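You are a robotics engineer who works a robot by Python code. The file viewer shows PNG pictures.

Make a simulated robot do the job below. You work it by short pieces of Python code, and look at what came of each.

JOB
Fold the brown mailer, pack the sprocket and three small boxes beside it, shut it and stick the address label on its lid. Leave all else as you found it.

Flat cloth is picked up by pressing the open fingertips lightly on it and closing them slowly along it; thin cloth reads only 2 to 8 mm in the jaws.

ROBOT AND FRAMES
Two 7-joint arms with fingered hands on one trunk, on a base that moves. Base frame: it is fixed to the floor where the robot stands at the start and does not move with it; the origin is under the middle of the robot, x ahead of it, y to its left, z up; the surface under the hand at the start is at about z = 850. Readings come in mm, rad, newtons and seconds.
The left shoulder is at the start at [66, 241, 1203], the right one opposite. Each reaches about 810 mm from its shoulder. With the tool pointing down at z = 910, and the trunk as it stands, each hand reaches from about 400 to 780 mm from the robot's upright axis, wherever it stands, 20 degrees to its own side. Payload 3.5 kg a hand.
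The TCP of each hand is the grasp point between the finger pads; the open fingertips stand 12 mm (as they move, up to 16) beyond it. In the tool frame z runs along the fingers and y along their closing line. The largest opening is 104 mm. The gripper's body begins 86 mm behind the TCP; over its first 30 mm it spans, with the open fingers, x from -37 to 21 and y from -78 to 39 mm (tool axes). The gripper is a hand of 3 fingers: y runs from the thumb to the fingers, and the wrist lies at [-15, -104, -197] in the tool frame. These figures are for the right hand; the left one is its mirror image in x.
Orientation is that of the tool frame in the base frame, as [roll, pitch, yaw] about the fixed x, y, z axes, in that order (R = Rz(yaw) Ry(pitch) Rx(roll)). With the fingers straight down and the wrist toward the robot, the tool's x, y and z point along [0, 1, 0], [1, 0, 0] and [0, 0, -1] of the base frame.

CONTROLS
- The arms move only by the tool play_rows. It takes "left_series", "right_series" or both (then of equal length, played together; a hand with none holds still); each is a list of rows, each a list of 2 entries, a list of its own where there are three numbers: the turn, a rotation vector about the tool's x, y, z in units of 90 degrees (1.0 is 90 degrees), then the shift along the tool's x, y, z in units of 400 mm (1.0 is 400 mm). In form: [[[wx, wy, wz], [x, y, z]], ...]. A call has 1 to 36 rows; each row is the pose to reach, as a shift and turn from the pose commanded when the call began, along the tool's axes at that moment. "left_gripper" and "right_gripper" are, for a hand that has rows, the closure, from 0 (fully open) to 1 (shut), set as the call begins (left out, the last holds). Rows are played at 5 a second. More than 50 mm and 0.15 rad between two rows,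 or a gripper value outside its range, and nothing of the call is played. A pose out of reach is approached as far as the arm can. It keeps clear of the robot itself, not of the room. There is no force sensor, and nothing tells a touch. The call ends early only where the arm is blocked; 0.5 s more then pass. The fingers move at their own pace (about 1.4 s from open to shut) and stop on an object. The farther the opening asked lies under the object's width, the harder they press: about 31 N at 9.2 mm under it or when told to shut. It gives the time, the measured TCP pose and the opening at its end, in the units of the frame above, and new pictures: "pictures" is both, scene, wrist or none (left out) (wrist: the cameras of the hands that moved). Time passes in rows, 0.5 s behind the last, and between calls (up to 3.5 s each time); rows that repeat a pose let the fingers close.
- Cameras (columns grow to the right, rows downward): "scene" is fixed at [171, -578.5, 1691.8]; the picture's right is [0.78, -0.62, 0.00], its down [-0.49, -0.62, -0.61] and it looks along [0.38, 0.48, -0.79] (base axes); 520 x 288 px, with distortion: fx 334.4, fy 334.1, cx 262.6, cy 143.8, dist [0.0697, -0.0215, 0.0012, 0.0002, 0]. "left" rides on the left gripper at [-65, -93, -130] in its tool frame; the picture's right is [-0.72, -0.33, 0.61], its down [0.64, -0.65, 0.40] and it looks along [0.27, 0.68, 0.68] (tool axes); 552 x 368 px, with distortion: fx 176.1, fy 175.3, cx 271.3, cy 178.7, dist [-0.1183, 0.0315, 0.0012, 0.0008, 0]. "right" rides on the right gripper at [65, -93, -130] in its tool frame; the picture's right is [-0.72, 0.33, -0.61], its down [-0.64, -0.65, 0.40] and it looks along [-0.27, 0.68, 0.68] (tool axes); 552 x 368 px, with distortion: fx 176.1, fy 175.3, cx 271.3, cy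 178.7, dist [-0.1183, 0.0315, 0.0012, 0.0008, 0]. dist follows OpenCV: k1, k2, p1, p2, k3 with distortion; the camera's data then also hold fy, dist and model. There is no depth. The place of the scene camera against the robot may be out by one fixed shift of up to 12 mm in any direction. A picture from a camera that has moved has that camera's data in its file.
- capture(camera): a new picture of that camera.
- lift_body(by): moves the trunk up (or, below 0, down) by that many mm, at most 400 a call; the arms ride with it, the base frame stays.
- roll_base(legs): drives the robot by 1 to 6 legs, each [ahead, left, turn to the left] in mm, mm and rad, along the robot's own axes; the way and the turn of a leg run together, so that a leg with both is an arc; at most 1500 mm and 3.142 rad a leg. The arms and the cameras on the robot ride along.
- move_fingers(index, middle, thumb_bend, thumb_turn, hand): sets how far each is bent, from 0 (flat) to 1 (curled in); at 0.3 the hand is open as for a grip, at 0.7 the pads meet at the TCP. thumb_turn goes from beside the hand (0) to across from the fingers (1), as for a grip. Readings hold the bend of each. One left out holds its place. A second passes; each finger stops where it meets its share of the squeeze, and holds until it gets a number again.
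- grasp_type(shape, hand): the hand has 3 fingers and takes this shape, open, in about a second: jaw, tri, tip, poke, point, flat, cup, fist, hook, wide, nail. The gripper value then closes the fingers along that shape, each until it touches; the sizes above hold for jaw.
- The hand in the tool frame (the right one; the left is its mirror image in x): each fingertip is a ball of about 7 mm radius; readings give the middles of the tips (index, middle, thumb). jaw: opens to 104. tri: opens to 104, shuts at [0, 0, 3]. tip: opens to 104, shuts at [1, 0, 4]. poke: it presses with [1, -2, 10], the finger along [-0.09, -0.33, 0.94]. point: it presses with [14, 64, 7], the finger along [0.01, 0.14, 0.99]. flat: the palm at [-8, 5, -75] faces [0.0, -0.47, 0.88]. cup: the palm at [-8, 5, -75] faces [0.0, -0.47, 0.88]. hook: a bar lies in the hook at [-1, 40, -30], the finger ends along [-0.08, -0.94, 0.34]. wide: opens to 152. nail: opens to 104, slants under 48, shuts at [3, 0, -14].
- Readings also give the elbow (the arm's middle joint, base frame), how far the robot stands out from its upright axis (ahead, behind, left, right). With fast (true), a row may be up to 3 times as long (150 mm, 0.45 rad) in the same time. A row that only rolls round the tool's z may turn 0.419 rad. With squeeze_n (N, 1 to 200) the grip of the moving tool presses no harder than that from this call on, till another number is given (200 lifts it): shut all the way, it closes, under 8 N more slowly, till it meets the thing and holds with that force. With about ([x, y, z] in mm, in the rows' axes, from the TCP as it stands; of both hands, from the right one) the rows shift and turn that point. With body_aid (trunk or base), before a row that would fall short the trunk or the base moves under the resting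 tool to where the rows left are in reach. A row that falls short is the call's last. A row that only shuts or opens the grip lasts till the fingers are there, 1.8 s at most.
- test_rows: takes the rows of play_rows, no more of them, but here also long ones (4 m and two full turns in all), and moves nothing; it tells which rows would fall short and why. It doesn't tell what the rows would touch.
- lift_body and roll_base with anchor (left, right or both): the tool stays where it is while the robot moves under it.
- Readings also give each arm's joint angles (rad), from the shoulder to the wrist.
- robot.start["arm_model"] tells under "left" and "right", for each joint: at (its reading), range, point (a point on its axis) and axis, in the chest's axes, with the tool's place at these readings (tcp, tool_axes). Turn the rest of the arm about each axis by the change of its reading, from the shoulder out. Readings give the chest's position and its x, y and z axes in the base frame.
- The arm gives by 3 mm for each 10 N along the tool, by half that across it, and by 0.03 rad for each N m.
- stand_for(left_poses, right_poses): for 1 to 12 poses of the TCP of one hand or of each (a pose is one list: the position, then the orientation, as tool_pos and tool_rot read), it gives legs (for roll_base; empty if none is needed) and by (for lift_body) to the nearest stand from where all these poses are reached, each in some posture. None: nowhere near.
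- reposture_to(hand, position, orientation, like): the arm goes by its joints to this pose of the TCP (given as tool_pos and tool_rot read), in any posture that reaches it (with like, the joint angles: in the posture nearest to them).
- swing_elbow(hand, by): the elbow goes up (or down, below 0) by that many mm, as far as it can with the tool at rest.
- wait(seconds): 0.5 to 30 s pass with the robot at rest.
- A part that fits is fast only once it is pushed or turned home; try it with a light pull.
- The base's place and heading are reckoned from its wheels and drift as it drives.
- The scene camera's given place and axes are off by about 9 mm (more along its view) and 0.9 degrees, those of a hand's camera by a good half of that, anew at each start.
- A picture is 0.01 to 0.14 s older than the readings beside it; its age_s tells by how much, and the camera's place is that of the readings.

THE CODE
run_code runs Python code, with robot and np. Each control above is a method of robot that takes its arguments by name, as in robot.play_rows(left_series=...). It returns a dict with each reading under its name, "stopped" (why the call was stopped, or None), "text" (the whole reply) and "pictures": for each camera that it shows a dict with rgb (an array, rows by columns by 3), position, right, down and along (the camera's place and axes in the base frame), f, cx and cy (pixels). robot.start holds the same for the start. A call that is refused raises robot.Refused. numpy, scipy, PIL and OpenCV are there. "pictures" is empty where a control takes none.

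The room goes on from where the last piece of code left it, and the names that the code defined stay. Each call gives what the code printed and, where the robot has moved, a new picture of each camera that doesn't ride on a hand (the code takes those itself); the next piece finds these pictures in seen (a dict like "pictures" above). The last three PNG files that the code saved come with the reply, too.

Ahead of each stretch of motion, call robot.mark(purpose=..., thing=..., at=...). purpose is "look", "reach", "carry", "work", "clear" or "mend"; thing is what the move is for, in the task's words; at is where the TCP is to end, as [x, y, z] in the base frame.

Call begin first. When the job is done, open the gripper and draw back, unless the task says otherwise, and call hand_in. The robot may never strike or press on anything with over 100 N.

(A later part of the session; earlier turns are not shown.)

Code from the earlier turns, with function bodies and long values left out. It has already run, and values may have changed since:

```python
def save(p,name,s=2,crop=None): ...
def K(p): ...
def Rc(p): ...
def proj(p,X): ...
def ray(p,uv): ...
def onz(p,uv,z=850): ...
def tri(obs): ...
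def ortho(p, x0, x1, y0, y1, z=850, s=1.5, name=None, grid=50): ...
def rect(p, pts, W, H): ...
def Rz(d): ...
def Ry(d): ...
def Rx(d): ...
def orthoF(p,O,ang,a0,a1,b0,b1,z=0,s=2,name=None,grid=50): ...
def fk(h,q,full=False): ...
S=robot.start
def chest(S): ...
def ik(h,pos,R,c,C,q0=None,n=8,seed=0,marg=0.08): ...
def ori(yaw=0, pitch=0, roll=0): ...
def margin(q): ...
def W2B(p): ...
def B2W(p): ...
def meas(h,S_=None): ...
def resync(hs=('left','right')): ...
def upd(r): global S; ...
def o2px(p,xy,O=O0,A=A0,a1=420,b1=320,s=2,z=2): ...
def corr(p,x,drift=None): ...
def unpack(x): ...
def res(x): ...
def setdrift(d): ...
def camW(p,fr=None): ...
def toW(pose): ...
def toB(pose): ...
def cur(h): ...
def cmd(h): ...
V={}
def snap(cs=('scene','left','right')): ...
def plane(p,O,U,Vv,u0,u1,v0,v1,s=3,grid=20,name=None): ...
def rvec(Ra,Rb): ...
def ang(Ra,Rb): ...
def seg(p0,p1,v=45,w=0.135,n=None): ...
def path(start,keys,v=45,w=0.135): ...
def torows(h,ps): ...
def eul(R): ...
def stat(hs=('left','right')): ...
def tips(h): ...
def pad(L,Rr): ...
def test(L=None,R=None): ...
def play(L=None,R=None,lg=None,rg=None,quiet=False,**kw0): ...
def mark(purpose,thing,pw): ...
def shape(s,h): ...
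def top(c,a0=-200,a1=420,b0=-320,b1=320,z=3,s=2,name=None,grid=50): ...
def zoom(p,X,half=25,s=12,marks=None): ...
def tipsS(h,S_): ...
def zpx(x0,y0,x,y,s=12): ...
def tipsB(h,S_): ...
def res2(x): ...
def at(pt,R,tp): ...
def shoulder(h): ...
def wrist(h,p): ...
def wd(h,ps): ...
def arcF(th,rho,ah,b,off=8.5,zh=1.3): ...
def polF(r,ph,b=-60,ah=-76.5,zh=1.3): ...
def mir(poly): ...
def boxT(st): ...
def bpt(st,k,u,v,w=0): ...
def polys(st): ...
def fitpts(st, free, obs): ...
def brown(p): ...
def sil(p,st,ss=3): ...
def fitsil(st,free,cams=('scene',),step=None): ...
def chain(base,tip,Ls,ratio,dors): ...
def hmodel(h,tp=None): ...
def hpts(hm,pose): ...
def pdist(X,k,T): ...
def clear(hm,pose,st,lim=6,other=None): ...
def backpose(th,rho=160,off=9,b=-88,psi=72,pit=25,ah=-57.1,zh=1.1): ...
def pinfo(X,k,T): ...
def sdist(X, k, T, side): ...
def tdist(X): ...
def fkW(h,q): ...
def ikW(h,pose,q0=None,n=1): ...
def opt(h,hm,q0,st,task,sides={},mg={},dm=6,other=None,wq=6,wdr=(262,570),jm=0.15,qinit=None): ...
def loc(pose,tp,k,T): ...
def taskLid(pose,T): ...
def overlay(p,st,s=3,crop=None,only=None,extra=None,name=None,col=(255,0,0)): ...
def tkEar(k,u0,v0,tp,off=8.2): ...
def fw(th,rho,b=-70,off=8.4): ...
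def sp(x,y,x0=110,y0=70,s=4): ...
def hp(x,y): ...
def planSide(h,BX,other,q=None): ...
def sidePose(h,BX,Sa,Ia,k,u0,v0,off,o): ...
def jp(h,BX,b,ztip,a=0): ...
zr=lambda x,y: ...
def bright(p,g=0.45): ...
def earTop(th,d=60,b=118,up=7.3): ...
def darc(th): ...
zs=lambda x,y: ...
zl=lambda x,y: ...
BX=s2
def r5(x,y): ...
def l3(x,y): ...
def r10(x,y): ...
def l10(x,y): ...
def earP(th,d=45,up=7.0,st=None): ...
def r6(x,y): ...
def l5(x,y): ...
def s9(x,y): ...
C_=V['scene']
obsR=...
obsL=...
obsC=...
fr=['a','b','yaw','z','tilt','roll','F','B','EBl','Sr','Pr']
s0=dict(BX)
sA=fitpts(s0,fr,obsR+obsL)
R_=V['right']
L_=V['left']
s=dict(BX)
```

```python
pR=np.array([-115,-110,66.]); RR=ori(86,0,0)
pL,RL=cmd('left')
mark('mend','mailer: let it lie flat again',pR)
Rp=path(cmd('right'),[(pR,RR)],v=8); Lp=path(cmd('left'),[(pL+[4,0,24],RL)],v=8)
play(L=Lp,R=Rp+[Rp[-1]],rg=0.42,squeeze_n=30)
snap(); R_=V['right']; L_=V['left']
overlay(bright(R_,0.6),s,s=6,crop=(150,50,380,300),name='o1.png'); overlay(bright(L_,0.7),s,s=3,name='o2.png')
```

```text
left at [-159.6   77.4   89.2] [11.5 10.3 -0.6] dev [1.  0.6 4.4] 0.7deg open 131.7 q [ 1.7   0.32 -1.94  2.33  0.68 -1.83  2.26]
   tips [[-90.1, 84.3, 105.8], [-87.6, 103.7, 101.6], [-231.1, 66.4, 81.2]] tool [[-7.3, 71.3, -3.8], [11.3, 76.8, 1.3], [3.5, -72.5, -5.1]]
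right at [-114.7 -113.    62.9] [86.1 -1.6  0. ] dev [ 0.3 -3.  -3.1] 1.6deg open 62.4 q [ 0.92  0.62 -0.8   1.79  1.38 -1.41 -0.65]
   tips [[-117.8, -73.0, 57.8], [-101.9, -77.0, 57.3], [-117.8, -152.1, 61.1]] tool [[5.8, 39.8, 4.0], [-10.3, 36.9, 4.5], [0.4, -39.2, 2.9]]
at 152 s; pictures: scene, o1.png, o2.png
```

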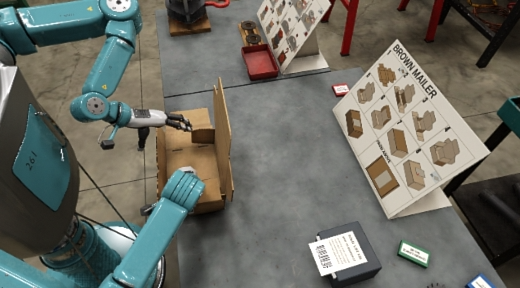

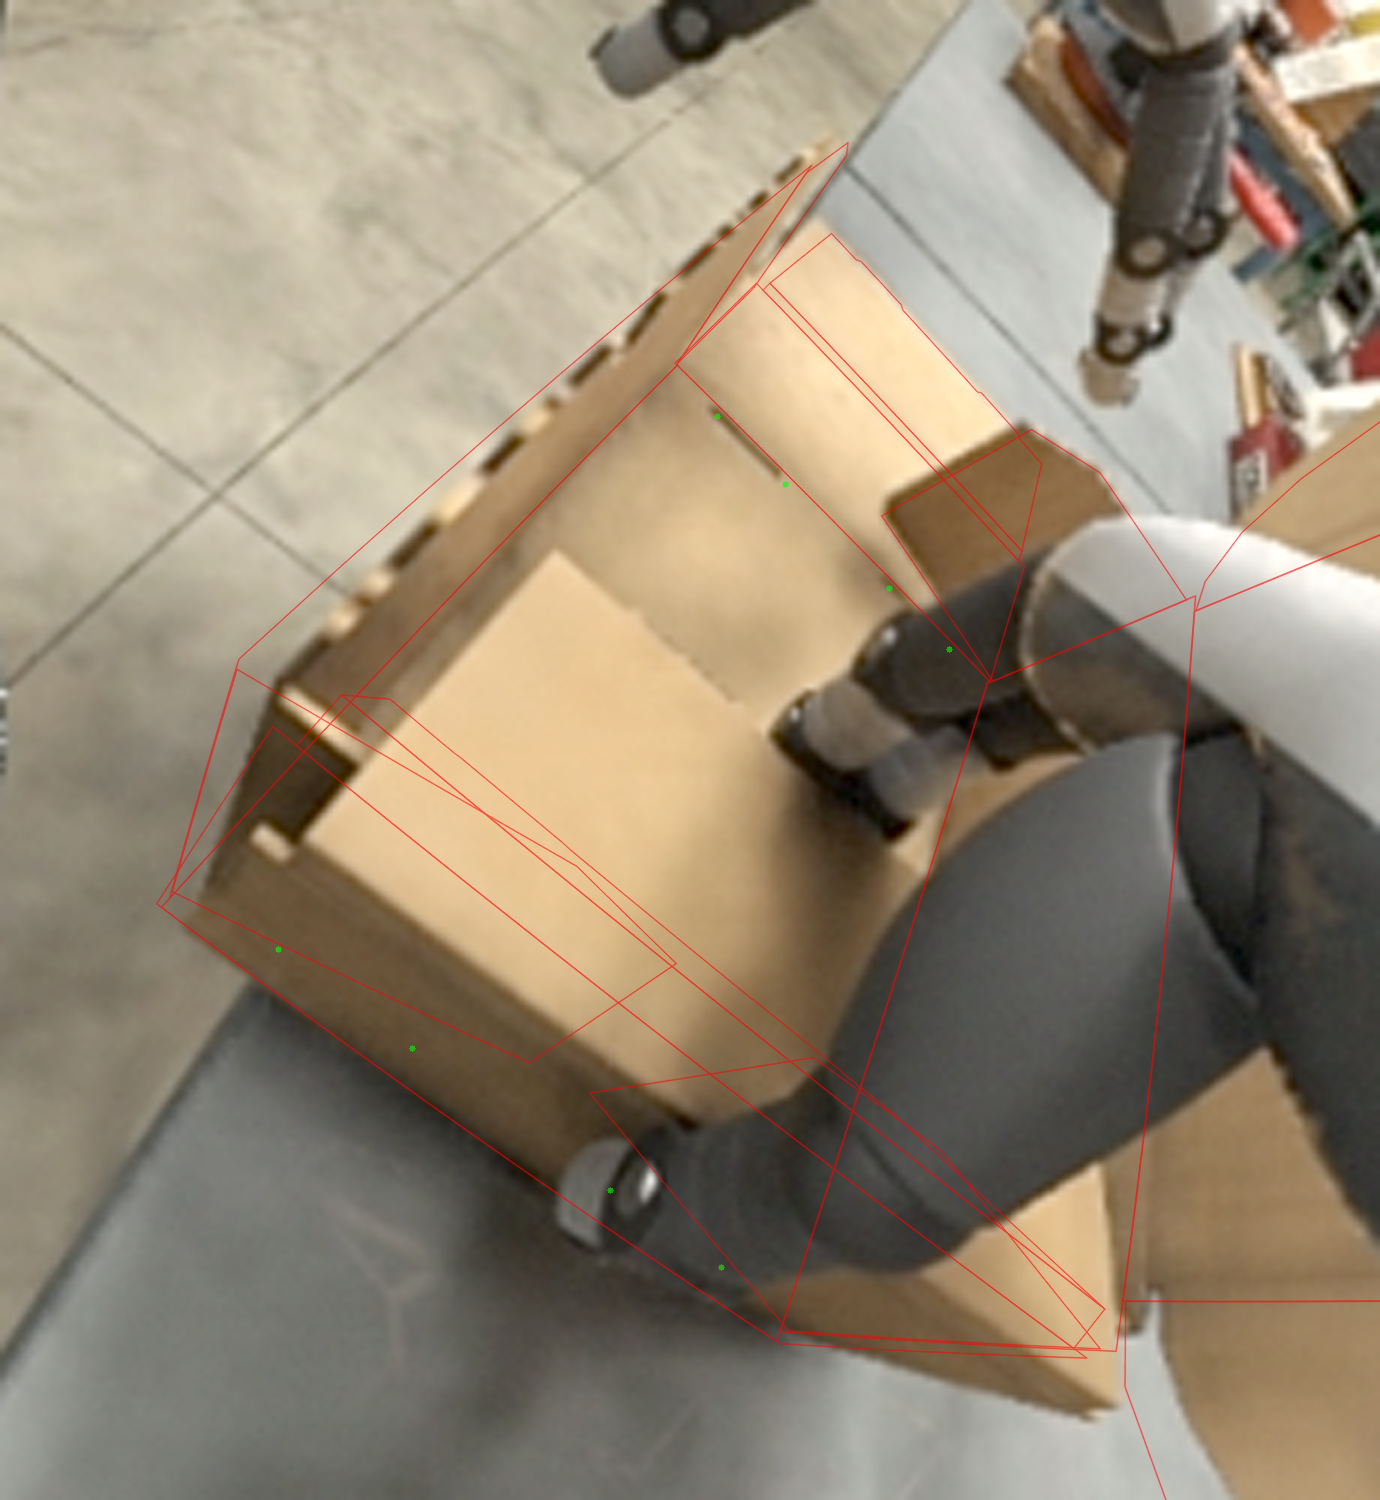

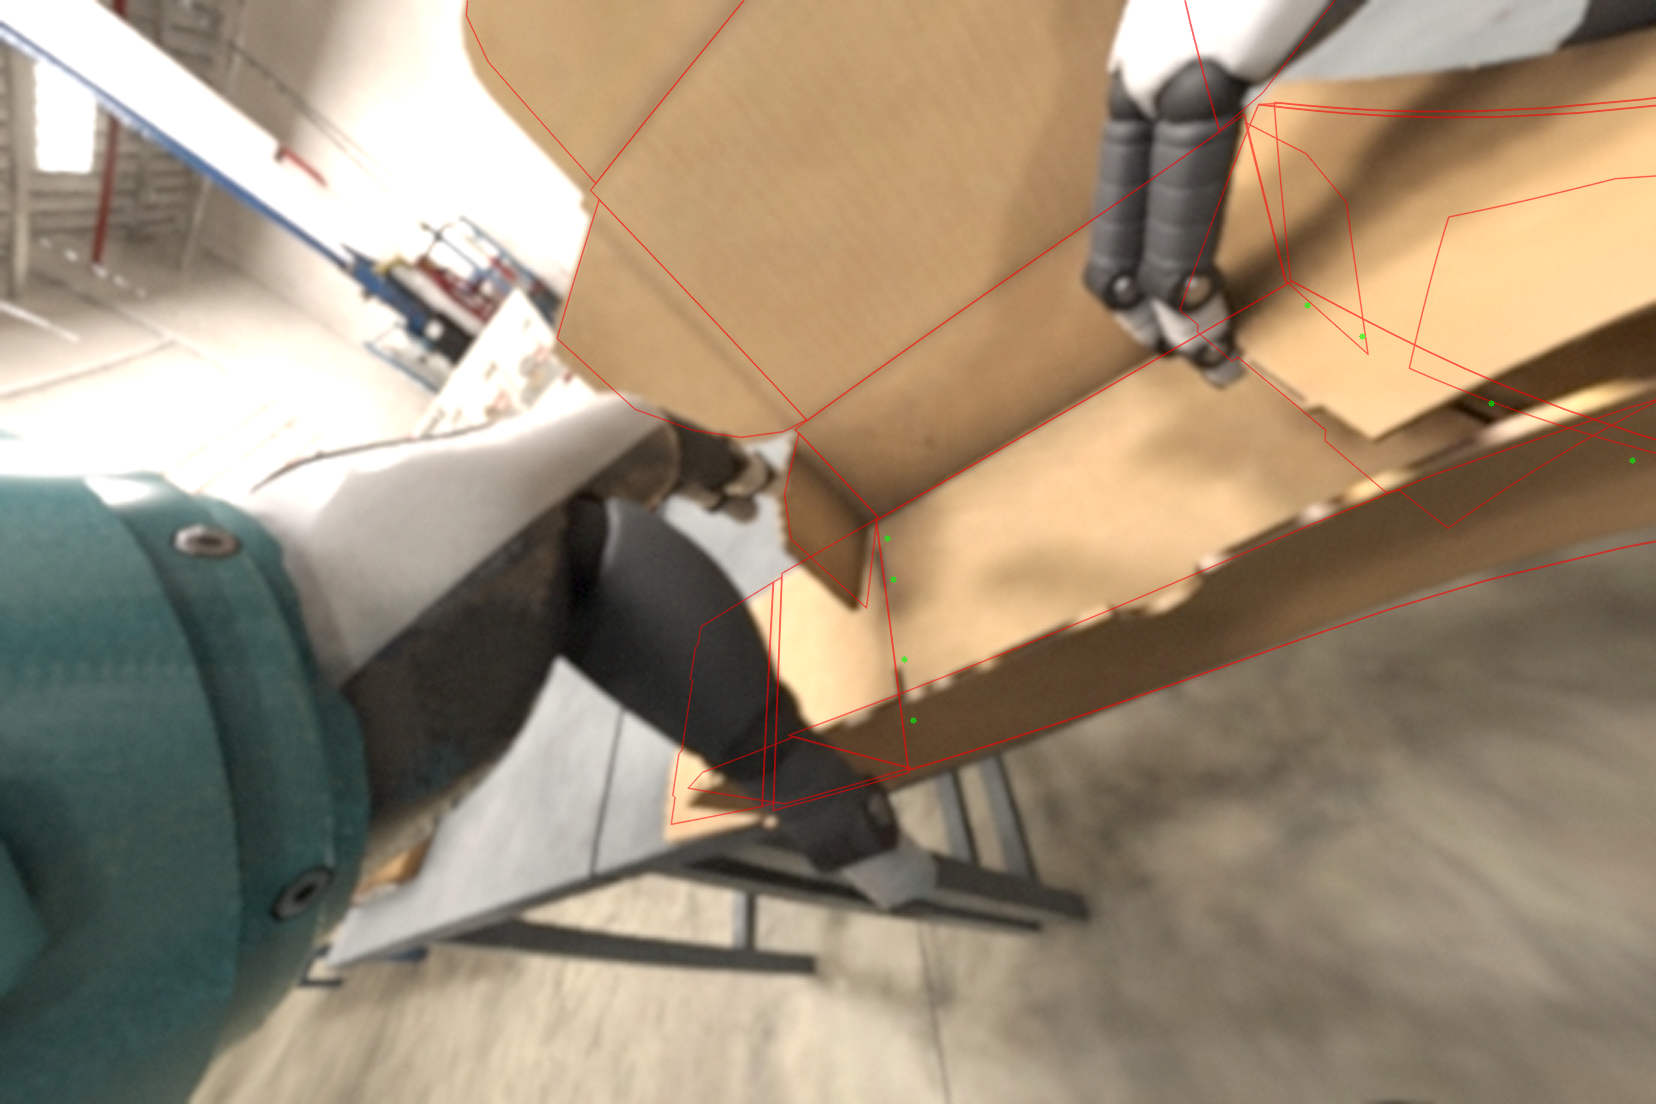

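```python
snap(); R_=V['right']; L_=V['left']
def r6(x,y): return sp(x,y,150,50,6)
obsR=[(R_,'base',-77.5,-119,r6(180,922)),(R_,'base',77.5,-119,r6(790,1332)),(R_,'Sr',-77.5,-197,r6(252,835)),(R_,'Sr',77.5,-197,r6(1095,1418)),(R_,'Ir',-74,-205,r6(303,836)),(R_,'Ir',74,-205,r6(1120,1398)),(R_,'F',-154.6,-115.8,r6(280,686)),(R_,'Ir',-70.5,-280.3,r6(556,549)),
      (R_,'base',-55,111.7,r6(710,408)),(R_,'base',-25,111.7,r6(777,475)),(R_,'Il',-70.5,280.3,r6(818,220)),(R_,'EFl',-149,165,r6(826,138)),(R_,'EBl',79,187,r6(886,503)),(R_,'B',155,-115.8,r6(1140,1330))]
obsL=[(L_,'EBl',79,187,l3(858,610)),(L_,'Ir',-70.5,-280.3,l3(1377,438)),(L_,'Il',-70.5,280.3,l3(665,841)),(L_,'EFl',-138,187,l3(690,805)),(L_,'L',302,107,l3(588,215))]
fr=['a','b','yaw','F','B','EBl','Sr','Pr','Ir']
sR=fitpts(s,fr+['z','tilt','roll'],obsR)
sA=fitpts(s,fr,obsR+obsL)
overlay(bright(R_,0.6),sA,s=6,crop=(150,50,380,300),name='o1.png'); overlay(bright(L_,0.4),None,s=10,crop=(420,70,552,180),name='o2.png');overlay(bright(L_,0.4),sA,s=10,crop=(420,70,552,180),name='o3.png')
T=boxT(sA)
for i in range(3): print([np.round(loc(cur('right'),S['right_fingertips'][i],k,T),1) for k in ('base','Ir','Sr')])
print(np.round([ (bpt(sA,k,0,v)-T['base'][1])@T['base'][0] for k,v in (('Sr',-197),('Ir',-205),('Ir',-280))],1))
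```

```text
{'a': -104.3, 'b': -15.2, 'yaw': -1.9, 'F': 82.5, 'B': 80.9, 'EBl': 80.0, 'Sr': 78.4, 'Pr': 15.1, 'Ir': 97.2, 'z': -1.4, 'tilt': -0.7, 'roll': -0.3} res [ 0.1  0.3  1.6 -0.2  0.2  0.6 -1.  -0.7  0.  -0.9 -0.1  0.9 -0.1 -0.2 -0.1 -0.1 -0.1  1.  -0.3  0.5 -0.8 -0.   1.3 -0.8 -0.7 -0.6 -0.   0.4]
{'a': -103.8, 'b': -14.6, 'yaw': -1.8, 'F': 82.6, 'B': 80.9, 'EBl': 84.1, 'Sr': 78.0, 'Pr': 32.0, 'Ir': 82.1} res [ 0.8  0.4  2.9 -0.5 -0.9  1.1  0.1 -0.4  0.5 -2.7  0.8 -1.2 -0.3 -0.2 -0.8  0.2  0.6  0.6  0.5  0.  -0.2 -0.6  1.7 -1.5 -0.6 -0.4  1.4  0.   0.3  0.7  1.2
 -1.3  0.7 -0.  -1.7 -0.6 -0.9 -4.1]
[array([-12.1, -58.8,  56.7]), array([ -12.1, -282.2,   12.2]), array([ -12.1, -161.1,   69.7])]
[array([  3.8, -62.3,  56.2]), array([   3.8, -278.8,   13.4]), array([   3.8, -161.4,   66.2])]
[array([  -9.6, -137.9,   60. ]), array([  -9.6, -204.1,   25.5]), array([  -9.6, -180.8,   -7. ])]
[[   0.  -134.4   77.3]
 [   0.  -131.7   84.8]
 [   0.   -58.4   69.1]]
at 152 s; pictures: o1.png, o2.png, o3.png
```

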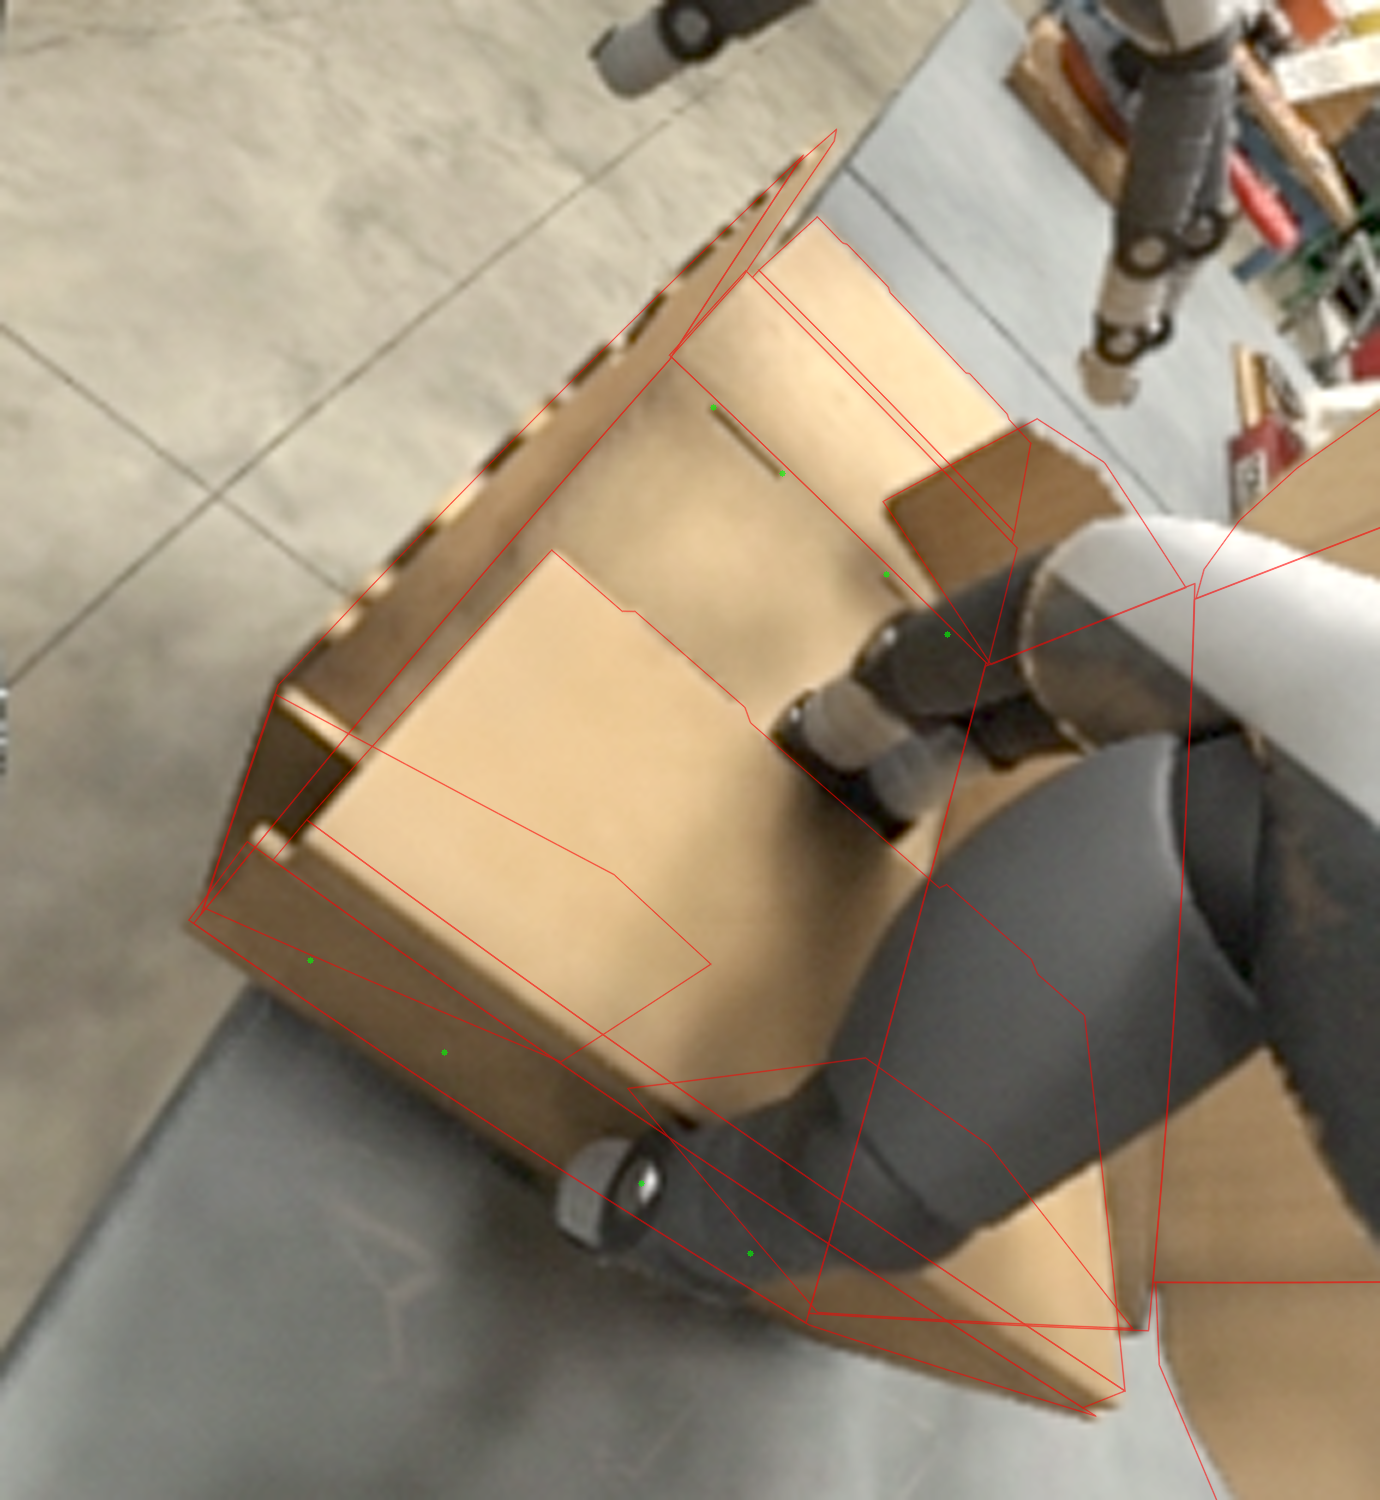

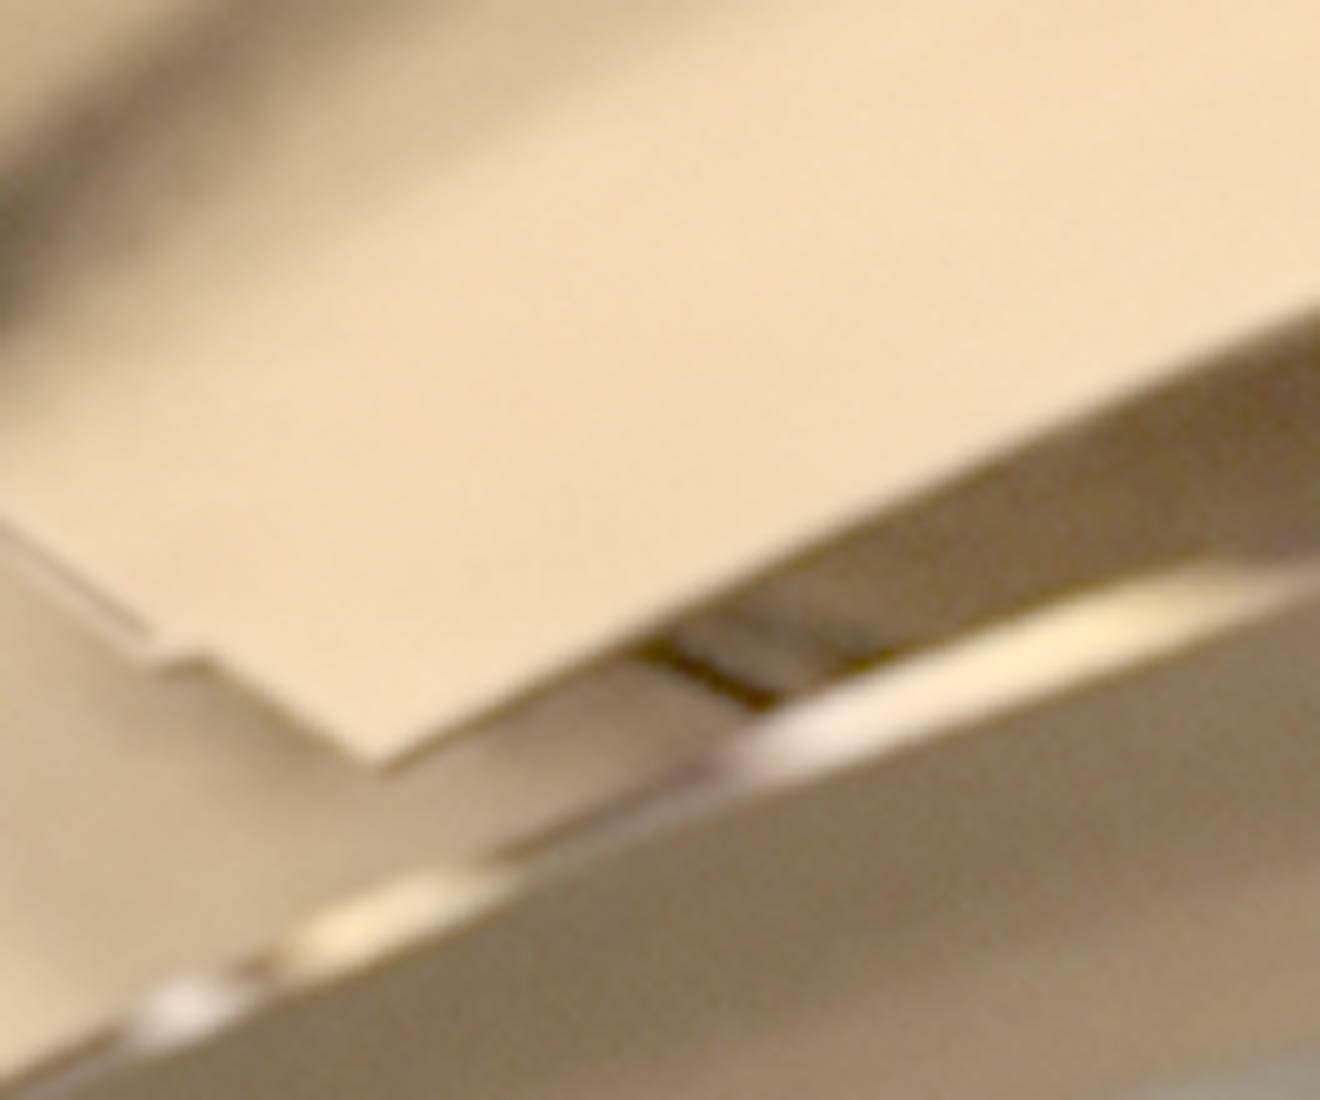

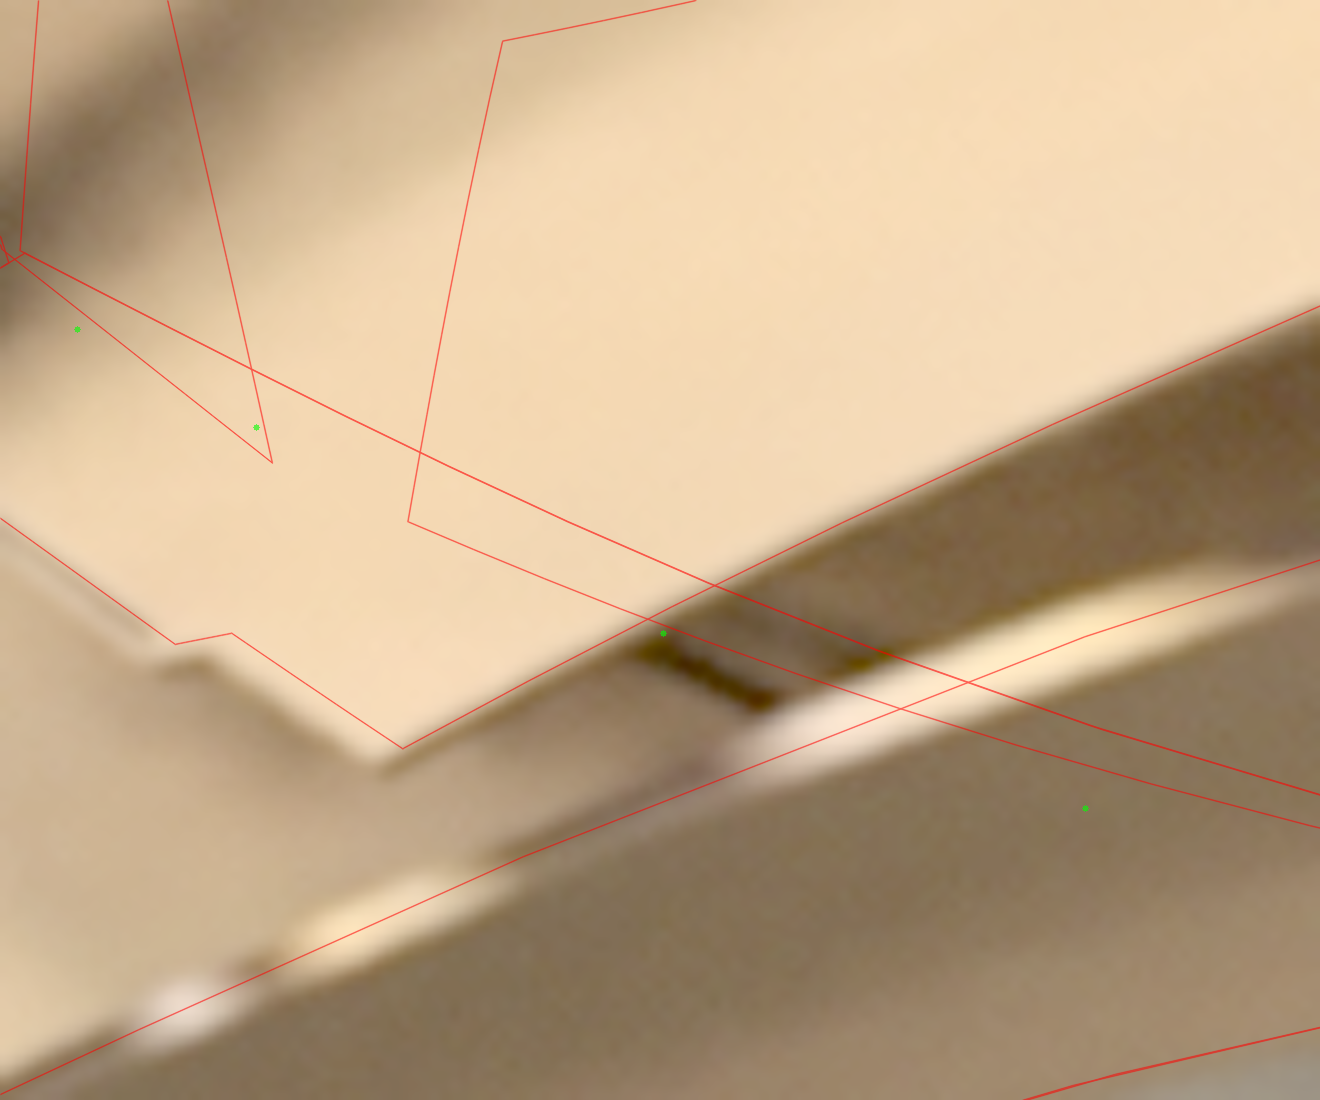

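```python
BX.update({k:sA[k] for k in fr}); BX['EBl']=83; BX['EFr']=92; BX['EBr']=94; BX['Pr']=25; BX['Ir']=89
TL=np.array(S['left_fingertips']); hL2=hmodel('left'); RL=ori(8,10.3,0)
pt,s=earP(81,up=11); psL=at(pt,RL,TL[1]); print(np.round(pt,1),clear(hL2,psL,s,lim=12))
TR=np.array(S['right_fingertips']); hR2=hmodel('right')
th0=tips('right')[2]+np.array([0,3,3])   # commanded place of the thumb
k1=at(th0+[4,1,2],ori(88,10,0),TR[2]); k2=at(th0+[7,2,3],ori(88,20,0),TR[2])
for k in (k1,k2): print(np.round(k[0],1),np.round(TR@k[1].T+k[0],1).tolist(),clear(hR2,k,BX,lim=6),wd('right',[k]),np.round(ikW('right',k)[1],2))
Lp=path(cmd('left'),[psL],v=8); Rp=path(cmd('right'),[k1,k2],v=8,w=0.09)
test(L=Lp,R=Rp)
```

```text
[-56.4 105.   90. ] {'thb-F': 1, 'thbTip-F': 7, 'mid-EBl': 6, 'midTip-EBl': 2}
[-112.  -110.    75.8] [[-116.4, -70.0, 78.8], [-100.5, -73.3, 77.8], [-113.8, -148.1, 66.1]] {'thb-Sr': -5, 'thbTip-Sr': -7, 'thb-Pr': -4, 'thbTip-Pr': 4, 'idx-Ir': 5, 'idxTip-Ir': 1, 'mid-Ir': 3, 'midTip-Ir': -1, 'thb-Ir': 2} [414] [ 0.85  0.65 -0.7   1.76  1.55 -1.32 -0.82]
[-109.1 -111.3   83.3] [[-113.6, -72.4, 93.1], [-97.6, -75.5, 91.6], [-110.8, -147.1, 67.1]] {'thb-Sr': -6, 'thbTip-Sr': -8, 'thb-Pr': -3, 'thbTip-Pr': 3, 'thb-Ir': 3} [423] [ 0.77  0.67 -0.62  1.71  1.7  -1.25 -0.96]
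5 rows: every row is in reach
left fingertips at the last pose, as now bent (base frame): [[429.0, 38.0, 948.0], [439.0, 54.0, 944.0], [294.0, 87.0, 922.0]]
right fingertips at the last pose, as now bent (base frame): [[313.0, -86.0, 938.0], [327.0, -96.0, 937.0], [285.0, -157.0, 914.0]]
at 152 s; pictures: scene
```

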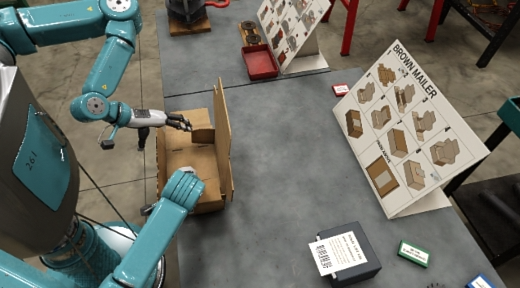

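```python
mark('mend','mailer: hold front and back walls upright',psL[0])
play(L=Lp,R=Rp,rg=0.36)
snap(); R_=V['right']; L_=V['left']
overlay(bright(R_,0.6),BX,s=5,crop=(150,50,420,330),name='o1.png',extra=tips('left')); overlay(bright(L_,0.7),BX,s=10,crop=(200,100,320,280),name='o2.png',extra=tips('left')); overlay(bright(L_,0.7),BX,s=3,name='o3.png')
```

```text
left at [-125.1   84.3   82.1] [ 7.9 10.7 -0.6] dev [4.8 1.1 4.6] 0.7deg open 134.7 q [ 1.74  0.39 -1.99  2.26  0.61 -1.67  2.15]
   tips [[-55.5, 86.8, 99.2], [-51.7, 106.0, 95.0], [-202.1, 77.6, 74.6]] tool [[-7.3, 71.3, -3.8], [11.3, 76.8, 1.3], [4.1, -77.2, -7.1]]
right at [-109.5 -114.7   79.5] [87.8 18.3  0.4] dev [-0.3 -3.4 -3.8] 1.8deg open 66.7 q [ 0.76  0.66 -0.61  1.72  1.67 -1.28 -0.94]
   tips [[-113.6, -73.7, 88.3], [-97.6, -76.3, 88.1], [-110.9, -153.6, 63.5]] tool [[5.8, 41.5, 4.5], [-10.3, 39.6, 3.9], [-0.2, -42.0, 3.0]]
at 154 s; pictures: scene, o1.png, o2.png, o3.png
```

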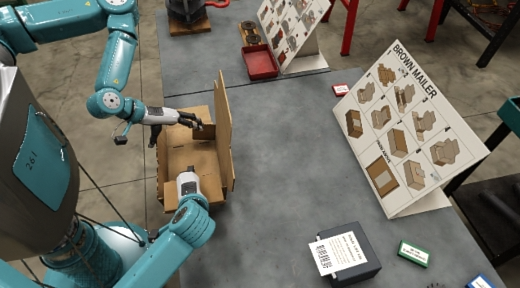

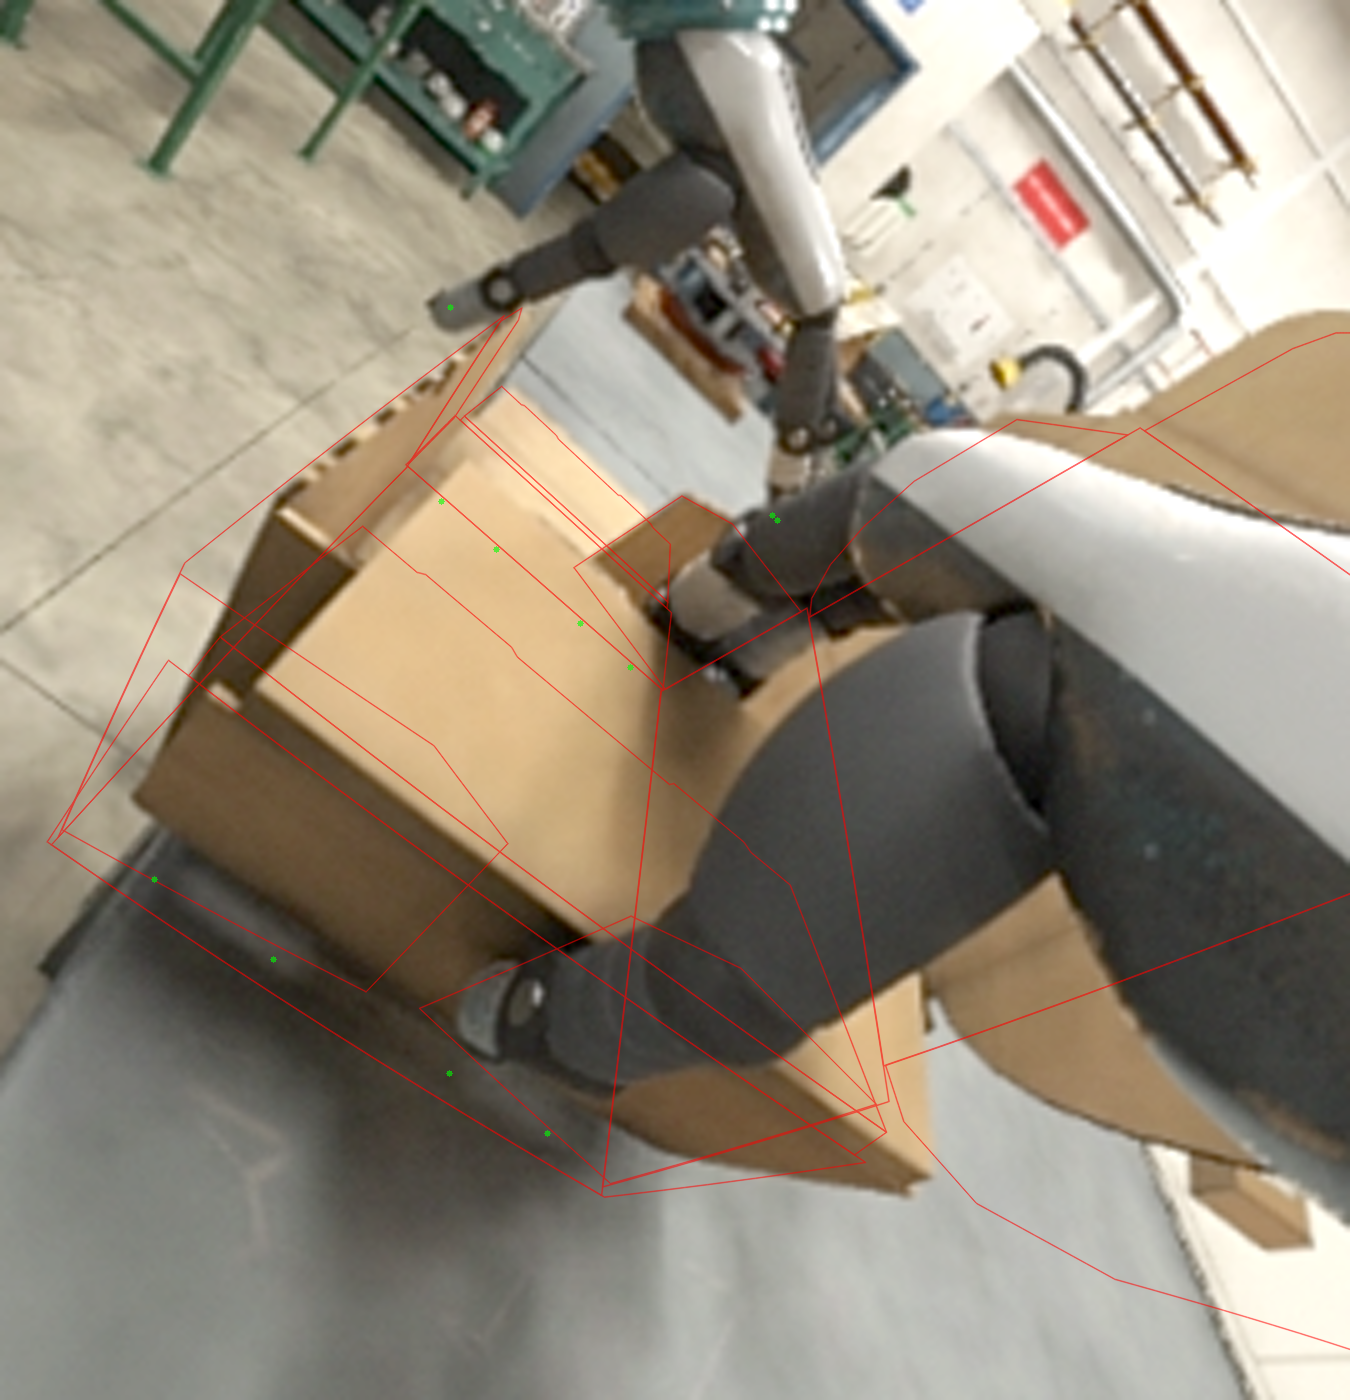

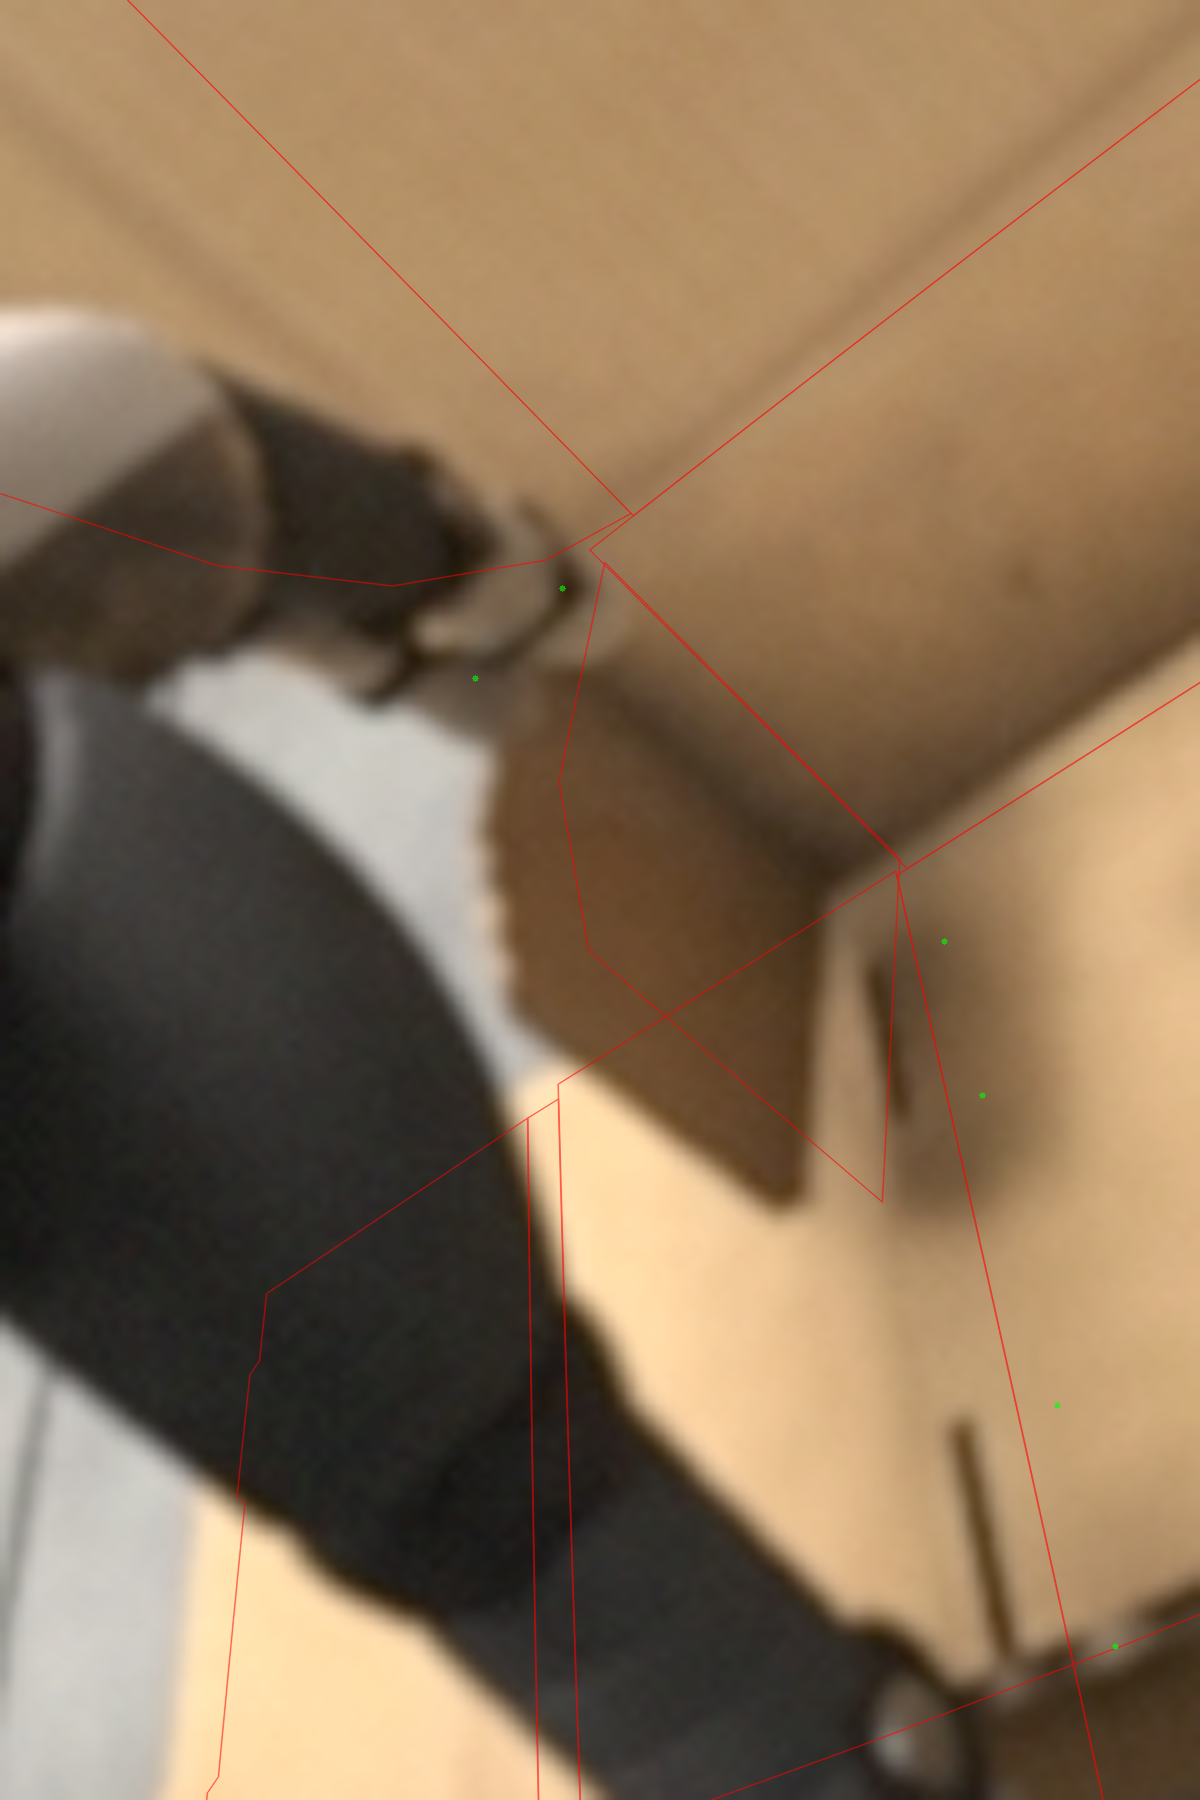

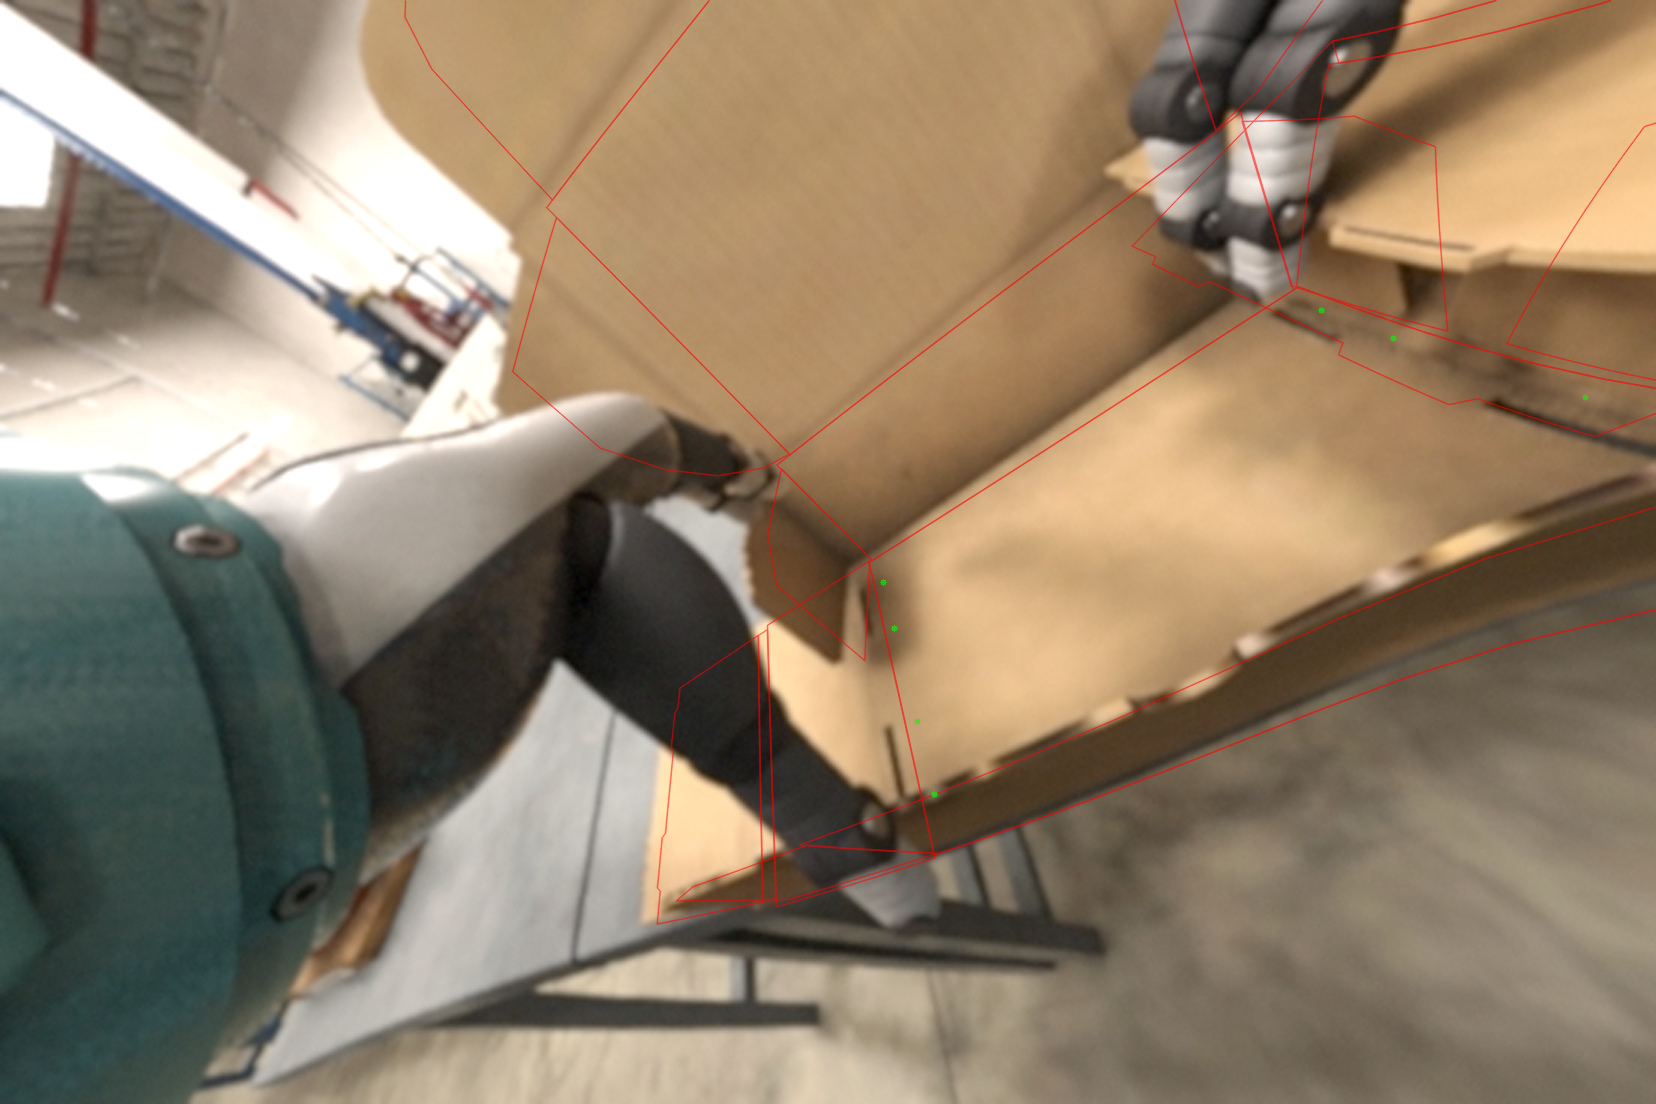

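```python
thc=cmd('right')[0]+cmd('right')[1]@np.array(S['right_fingertips'][2]); print(thc)
Tth=np.array([0,-54,2.5])
k1=at(thc+[0,0,-2],ori(88,19,0),Tth); k2=at(thc+[0,0,-2],ori(88,23,0),Tth)
mark('mend','mailer: free the panel edge',k2[0])
play(R=[k1,k1,k2],rg=0.1)
snap(); R_=V['right']; L_=V['left']
overlay(bright(R_,0.6),BX,s=5,crop=(130,50,420,330),name='o1.png',extra=tips('left')); overlay(bright(L_,0.7),BX,s=10,crop=(200,100,320,280),name='o2.png',extra=tips('left')); overlay(bright(L_,0.7),BX,s=3,name='o3.png')
```

```text
[-110.26217744 -149.72899401   66.07023899]
right at [-108.3 -101.    83.3] [87.9 21.2  0.2] dev [ 0.3  0.1 -4.2] 1.8deg open 95.0 q [ 0.75  0.64 -0.6   1.72  1.69 -1.25 -0.96]
   tips [[-112.2, -49.5, 99.4], [-95.3, -49.7, 99.0], [-110.6, -152.7, 60.3]] tool [[5.9, 53.6, 3.5], [-11.0, 53.9, 4.0], [0.3, -56.6, 2.7]]
at 155 s; pictures: scene, o1.png, o2.png, o3.png
```

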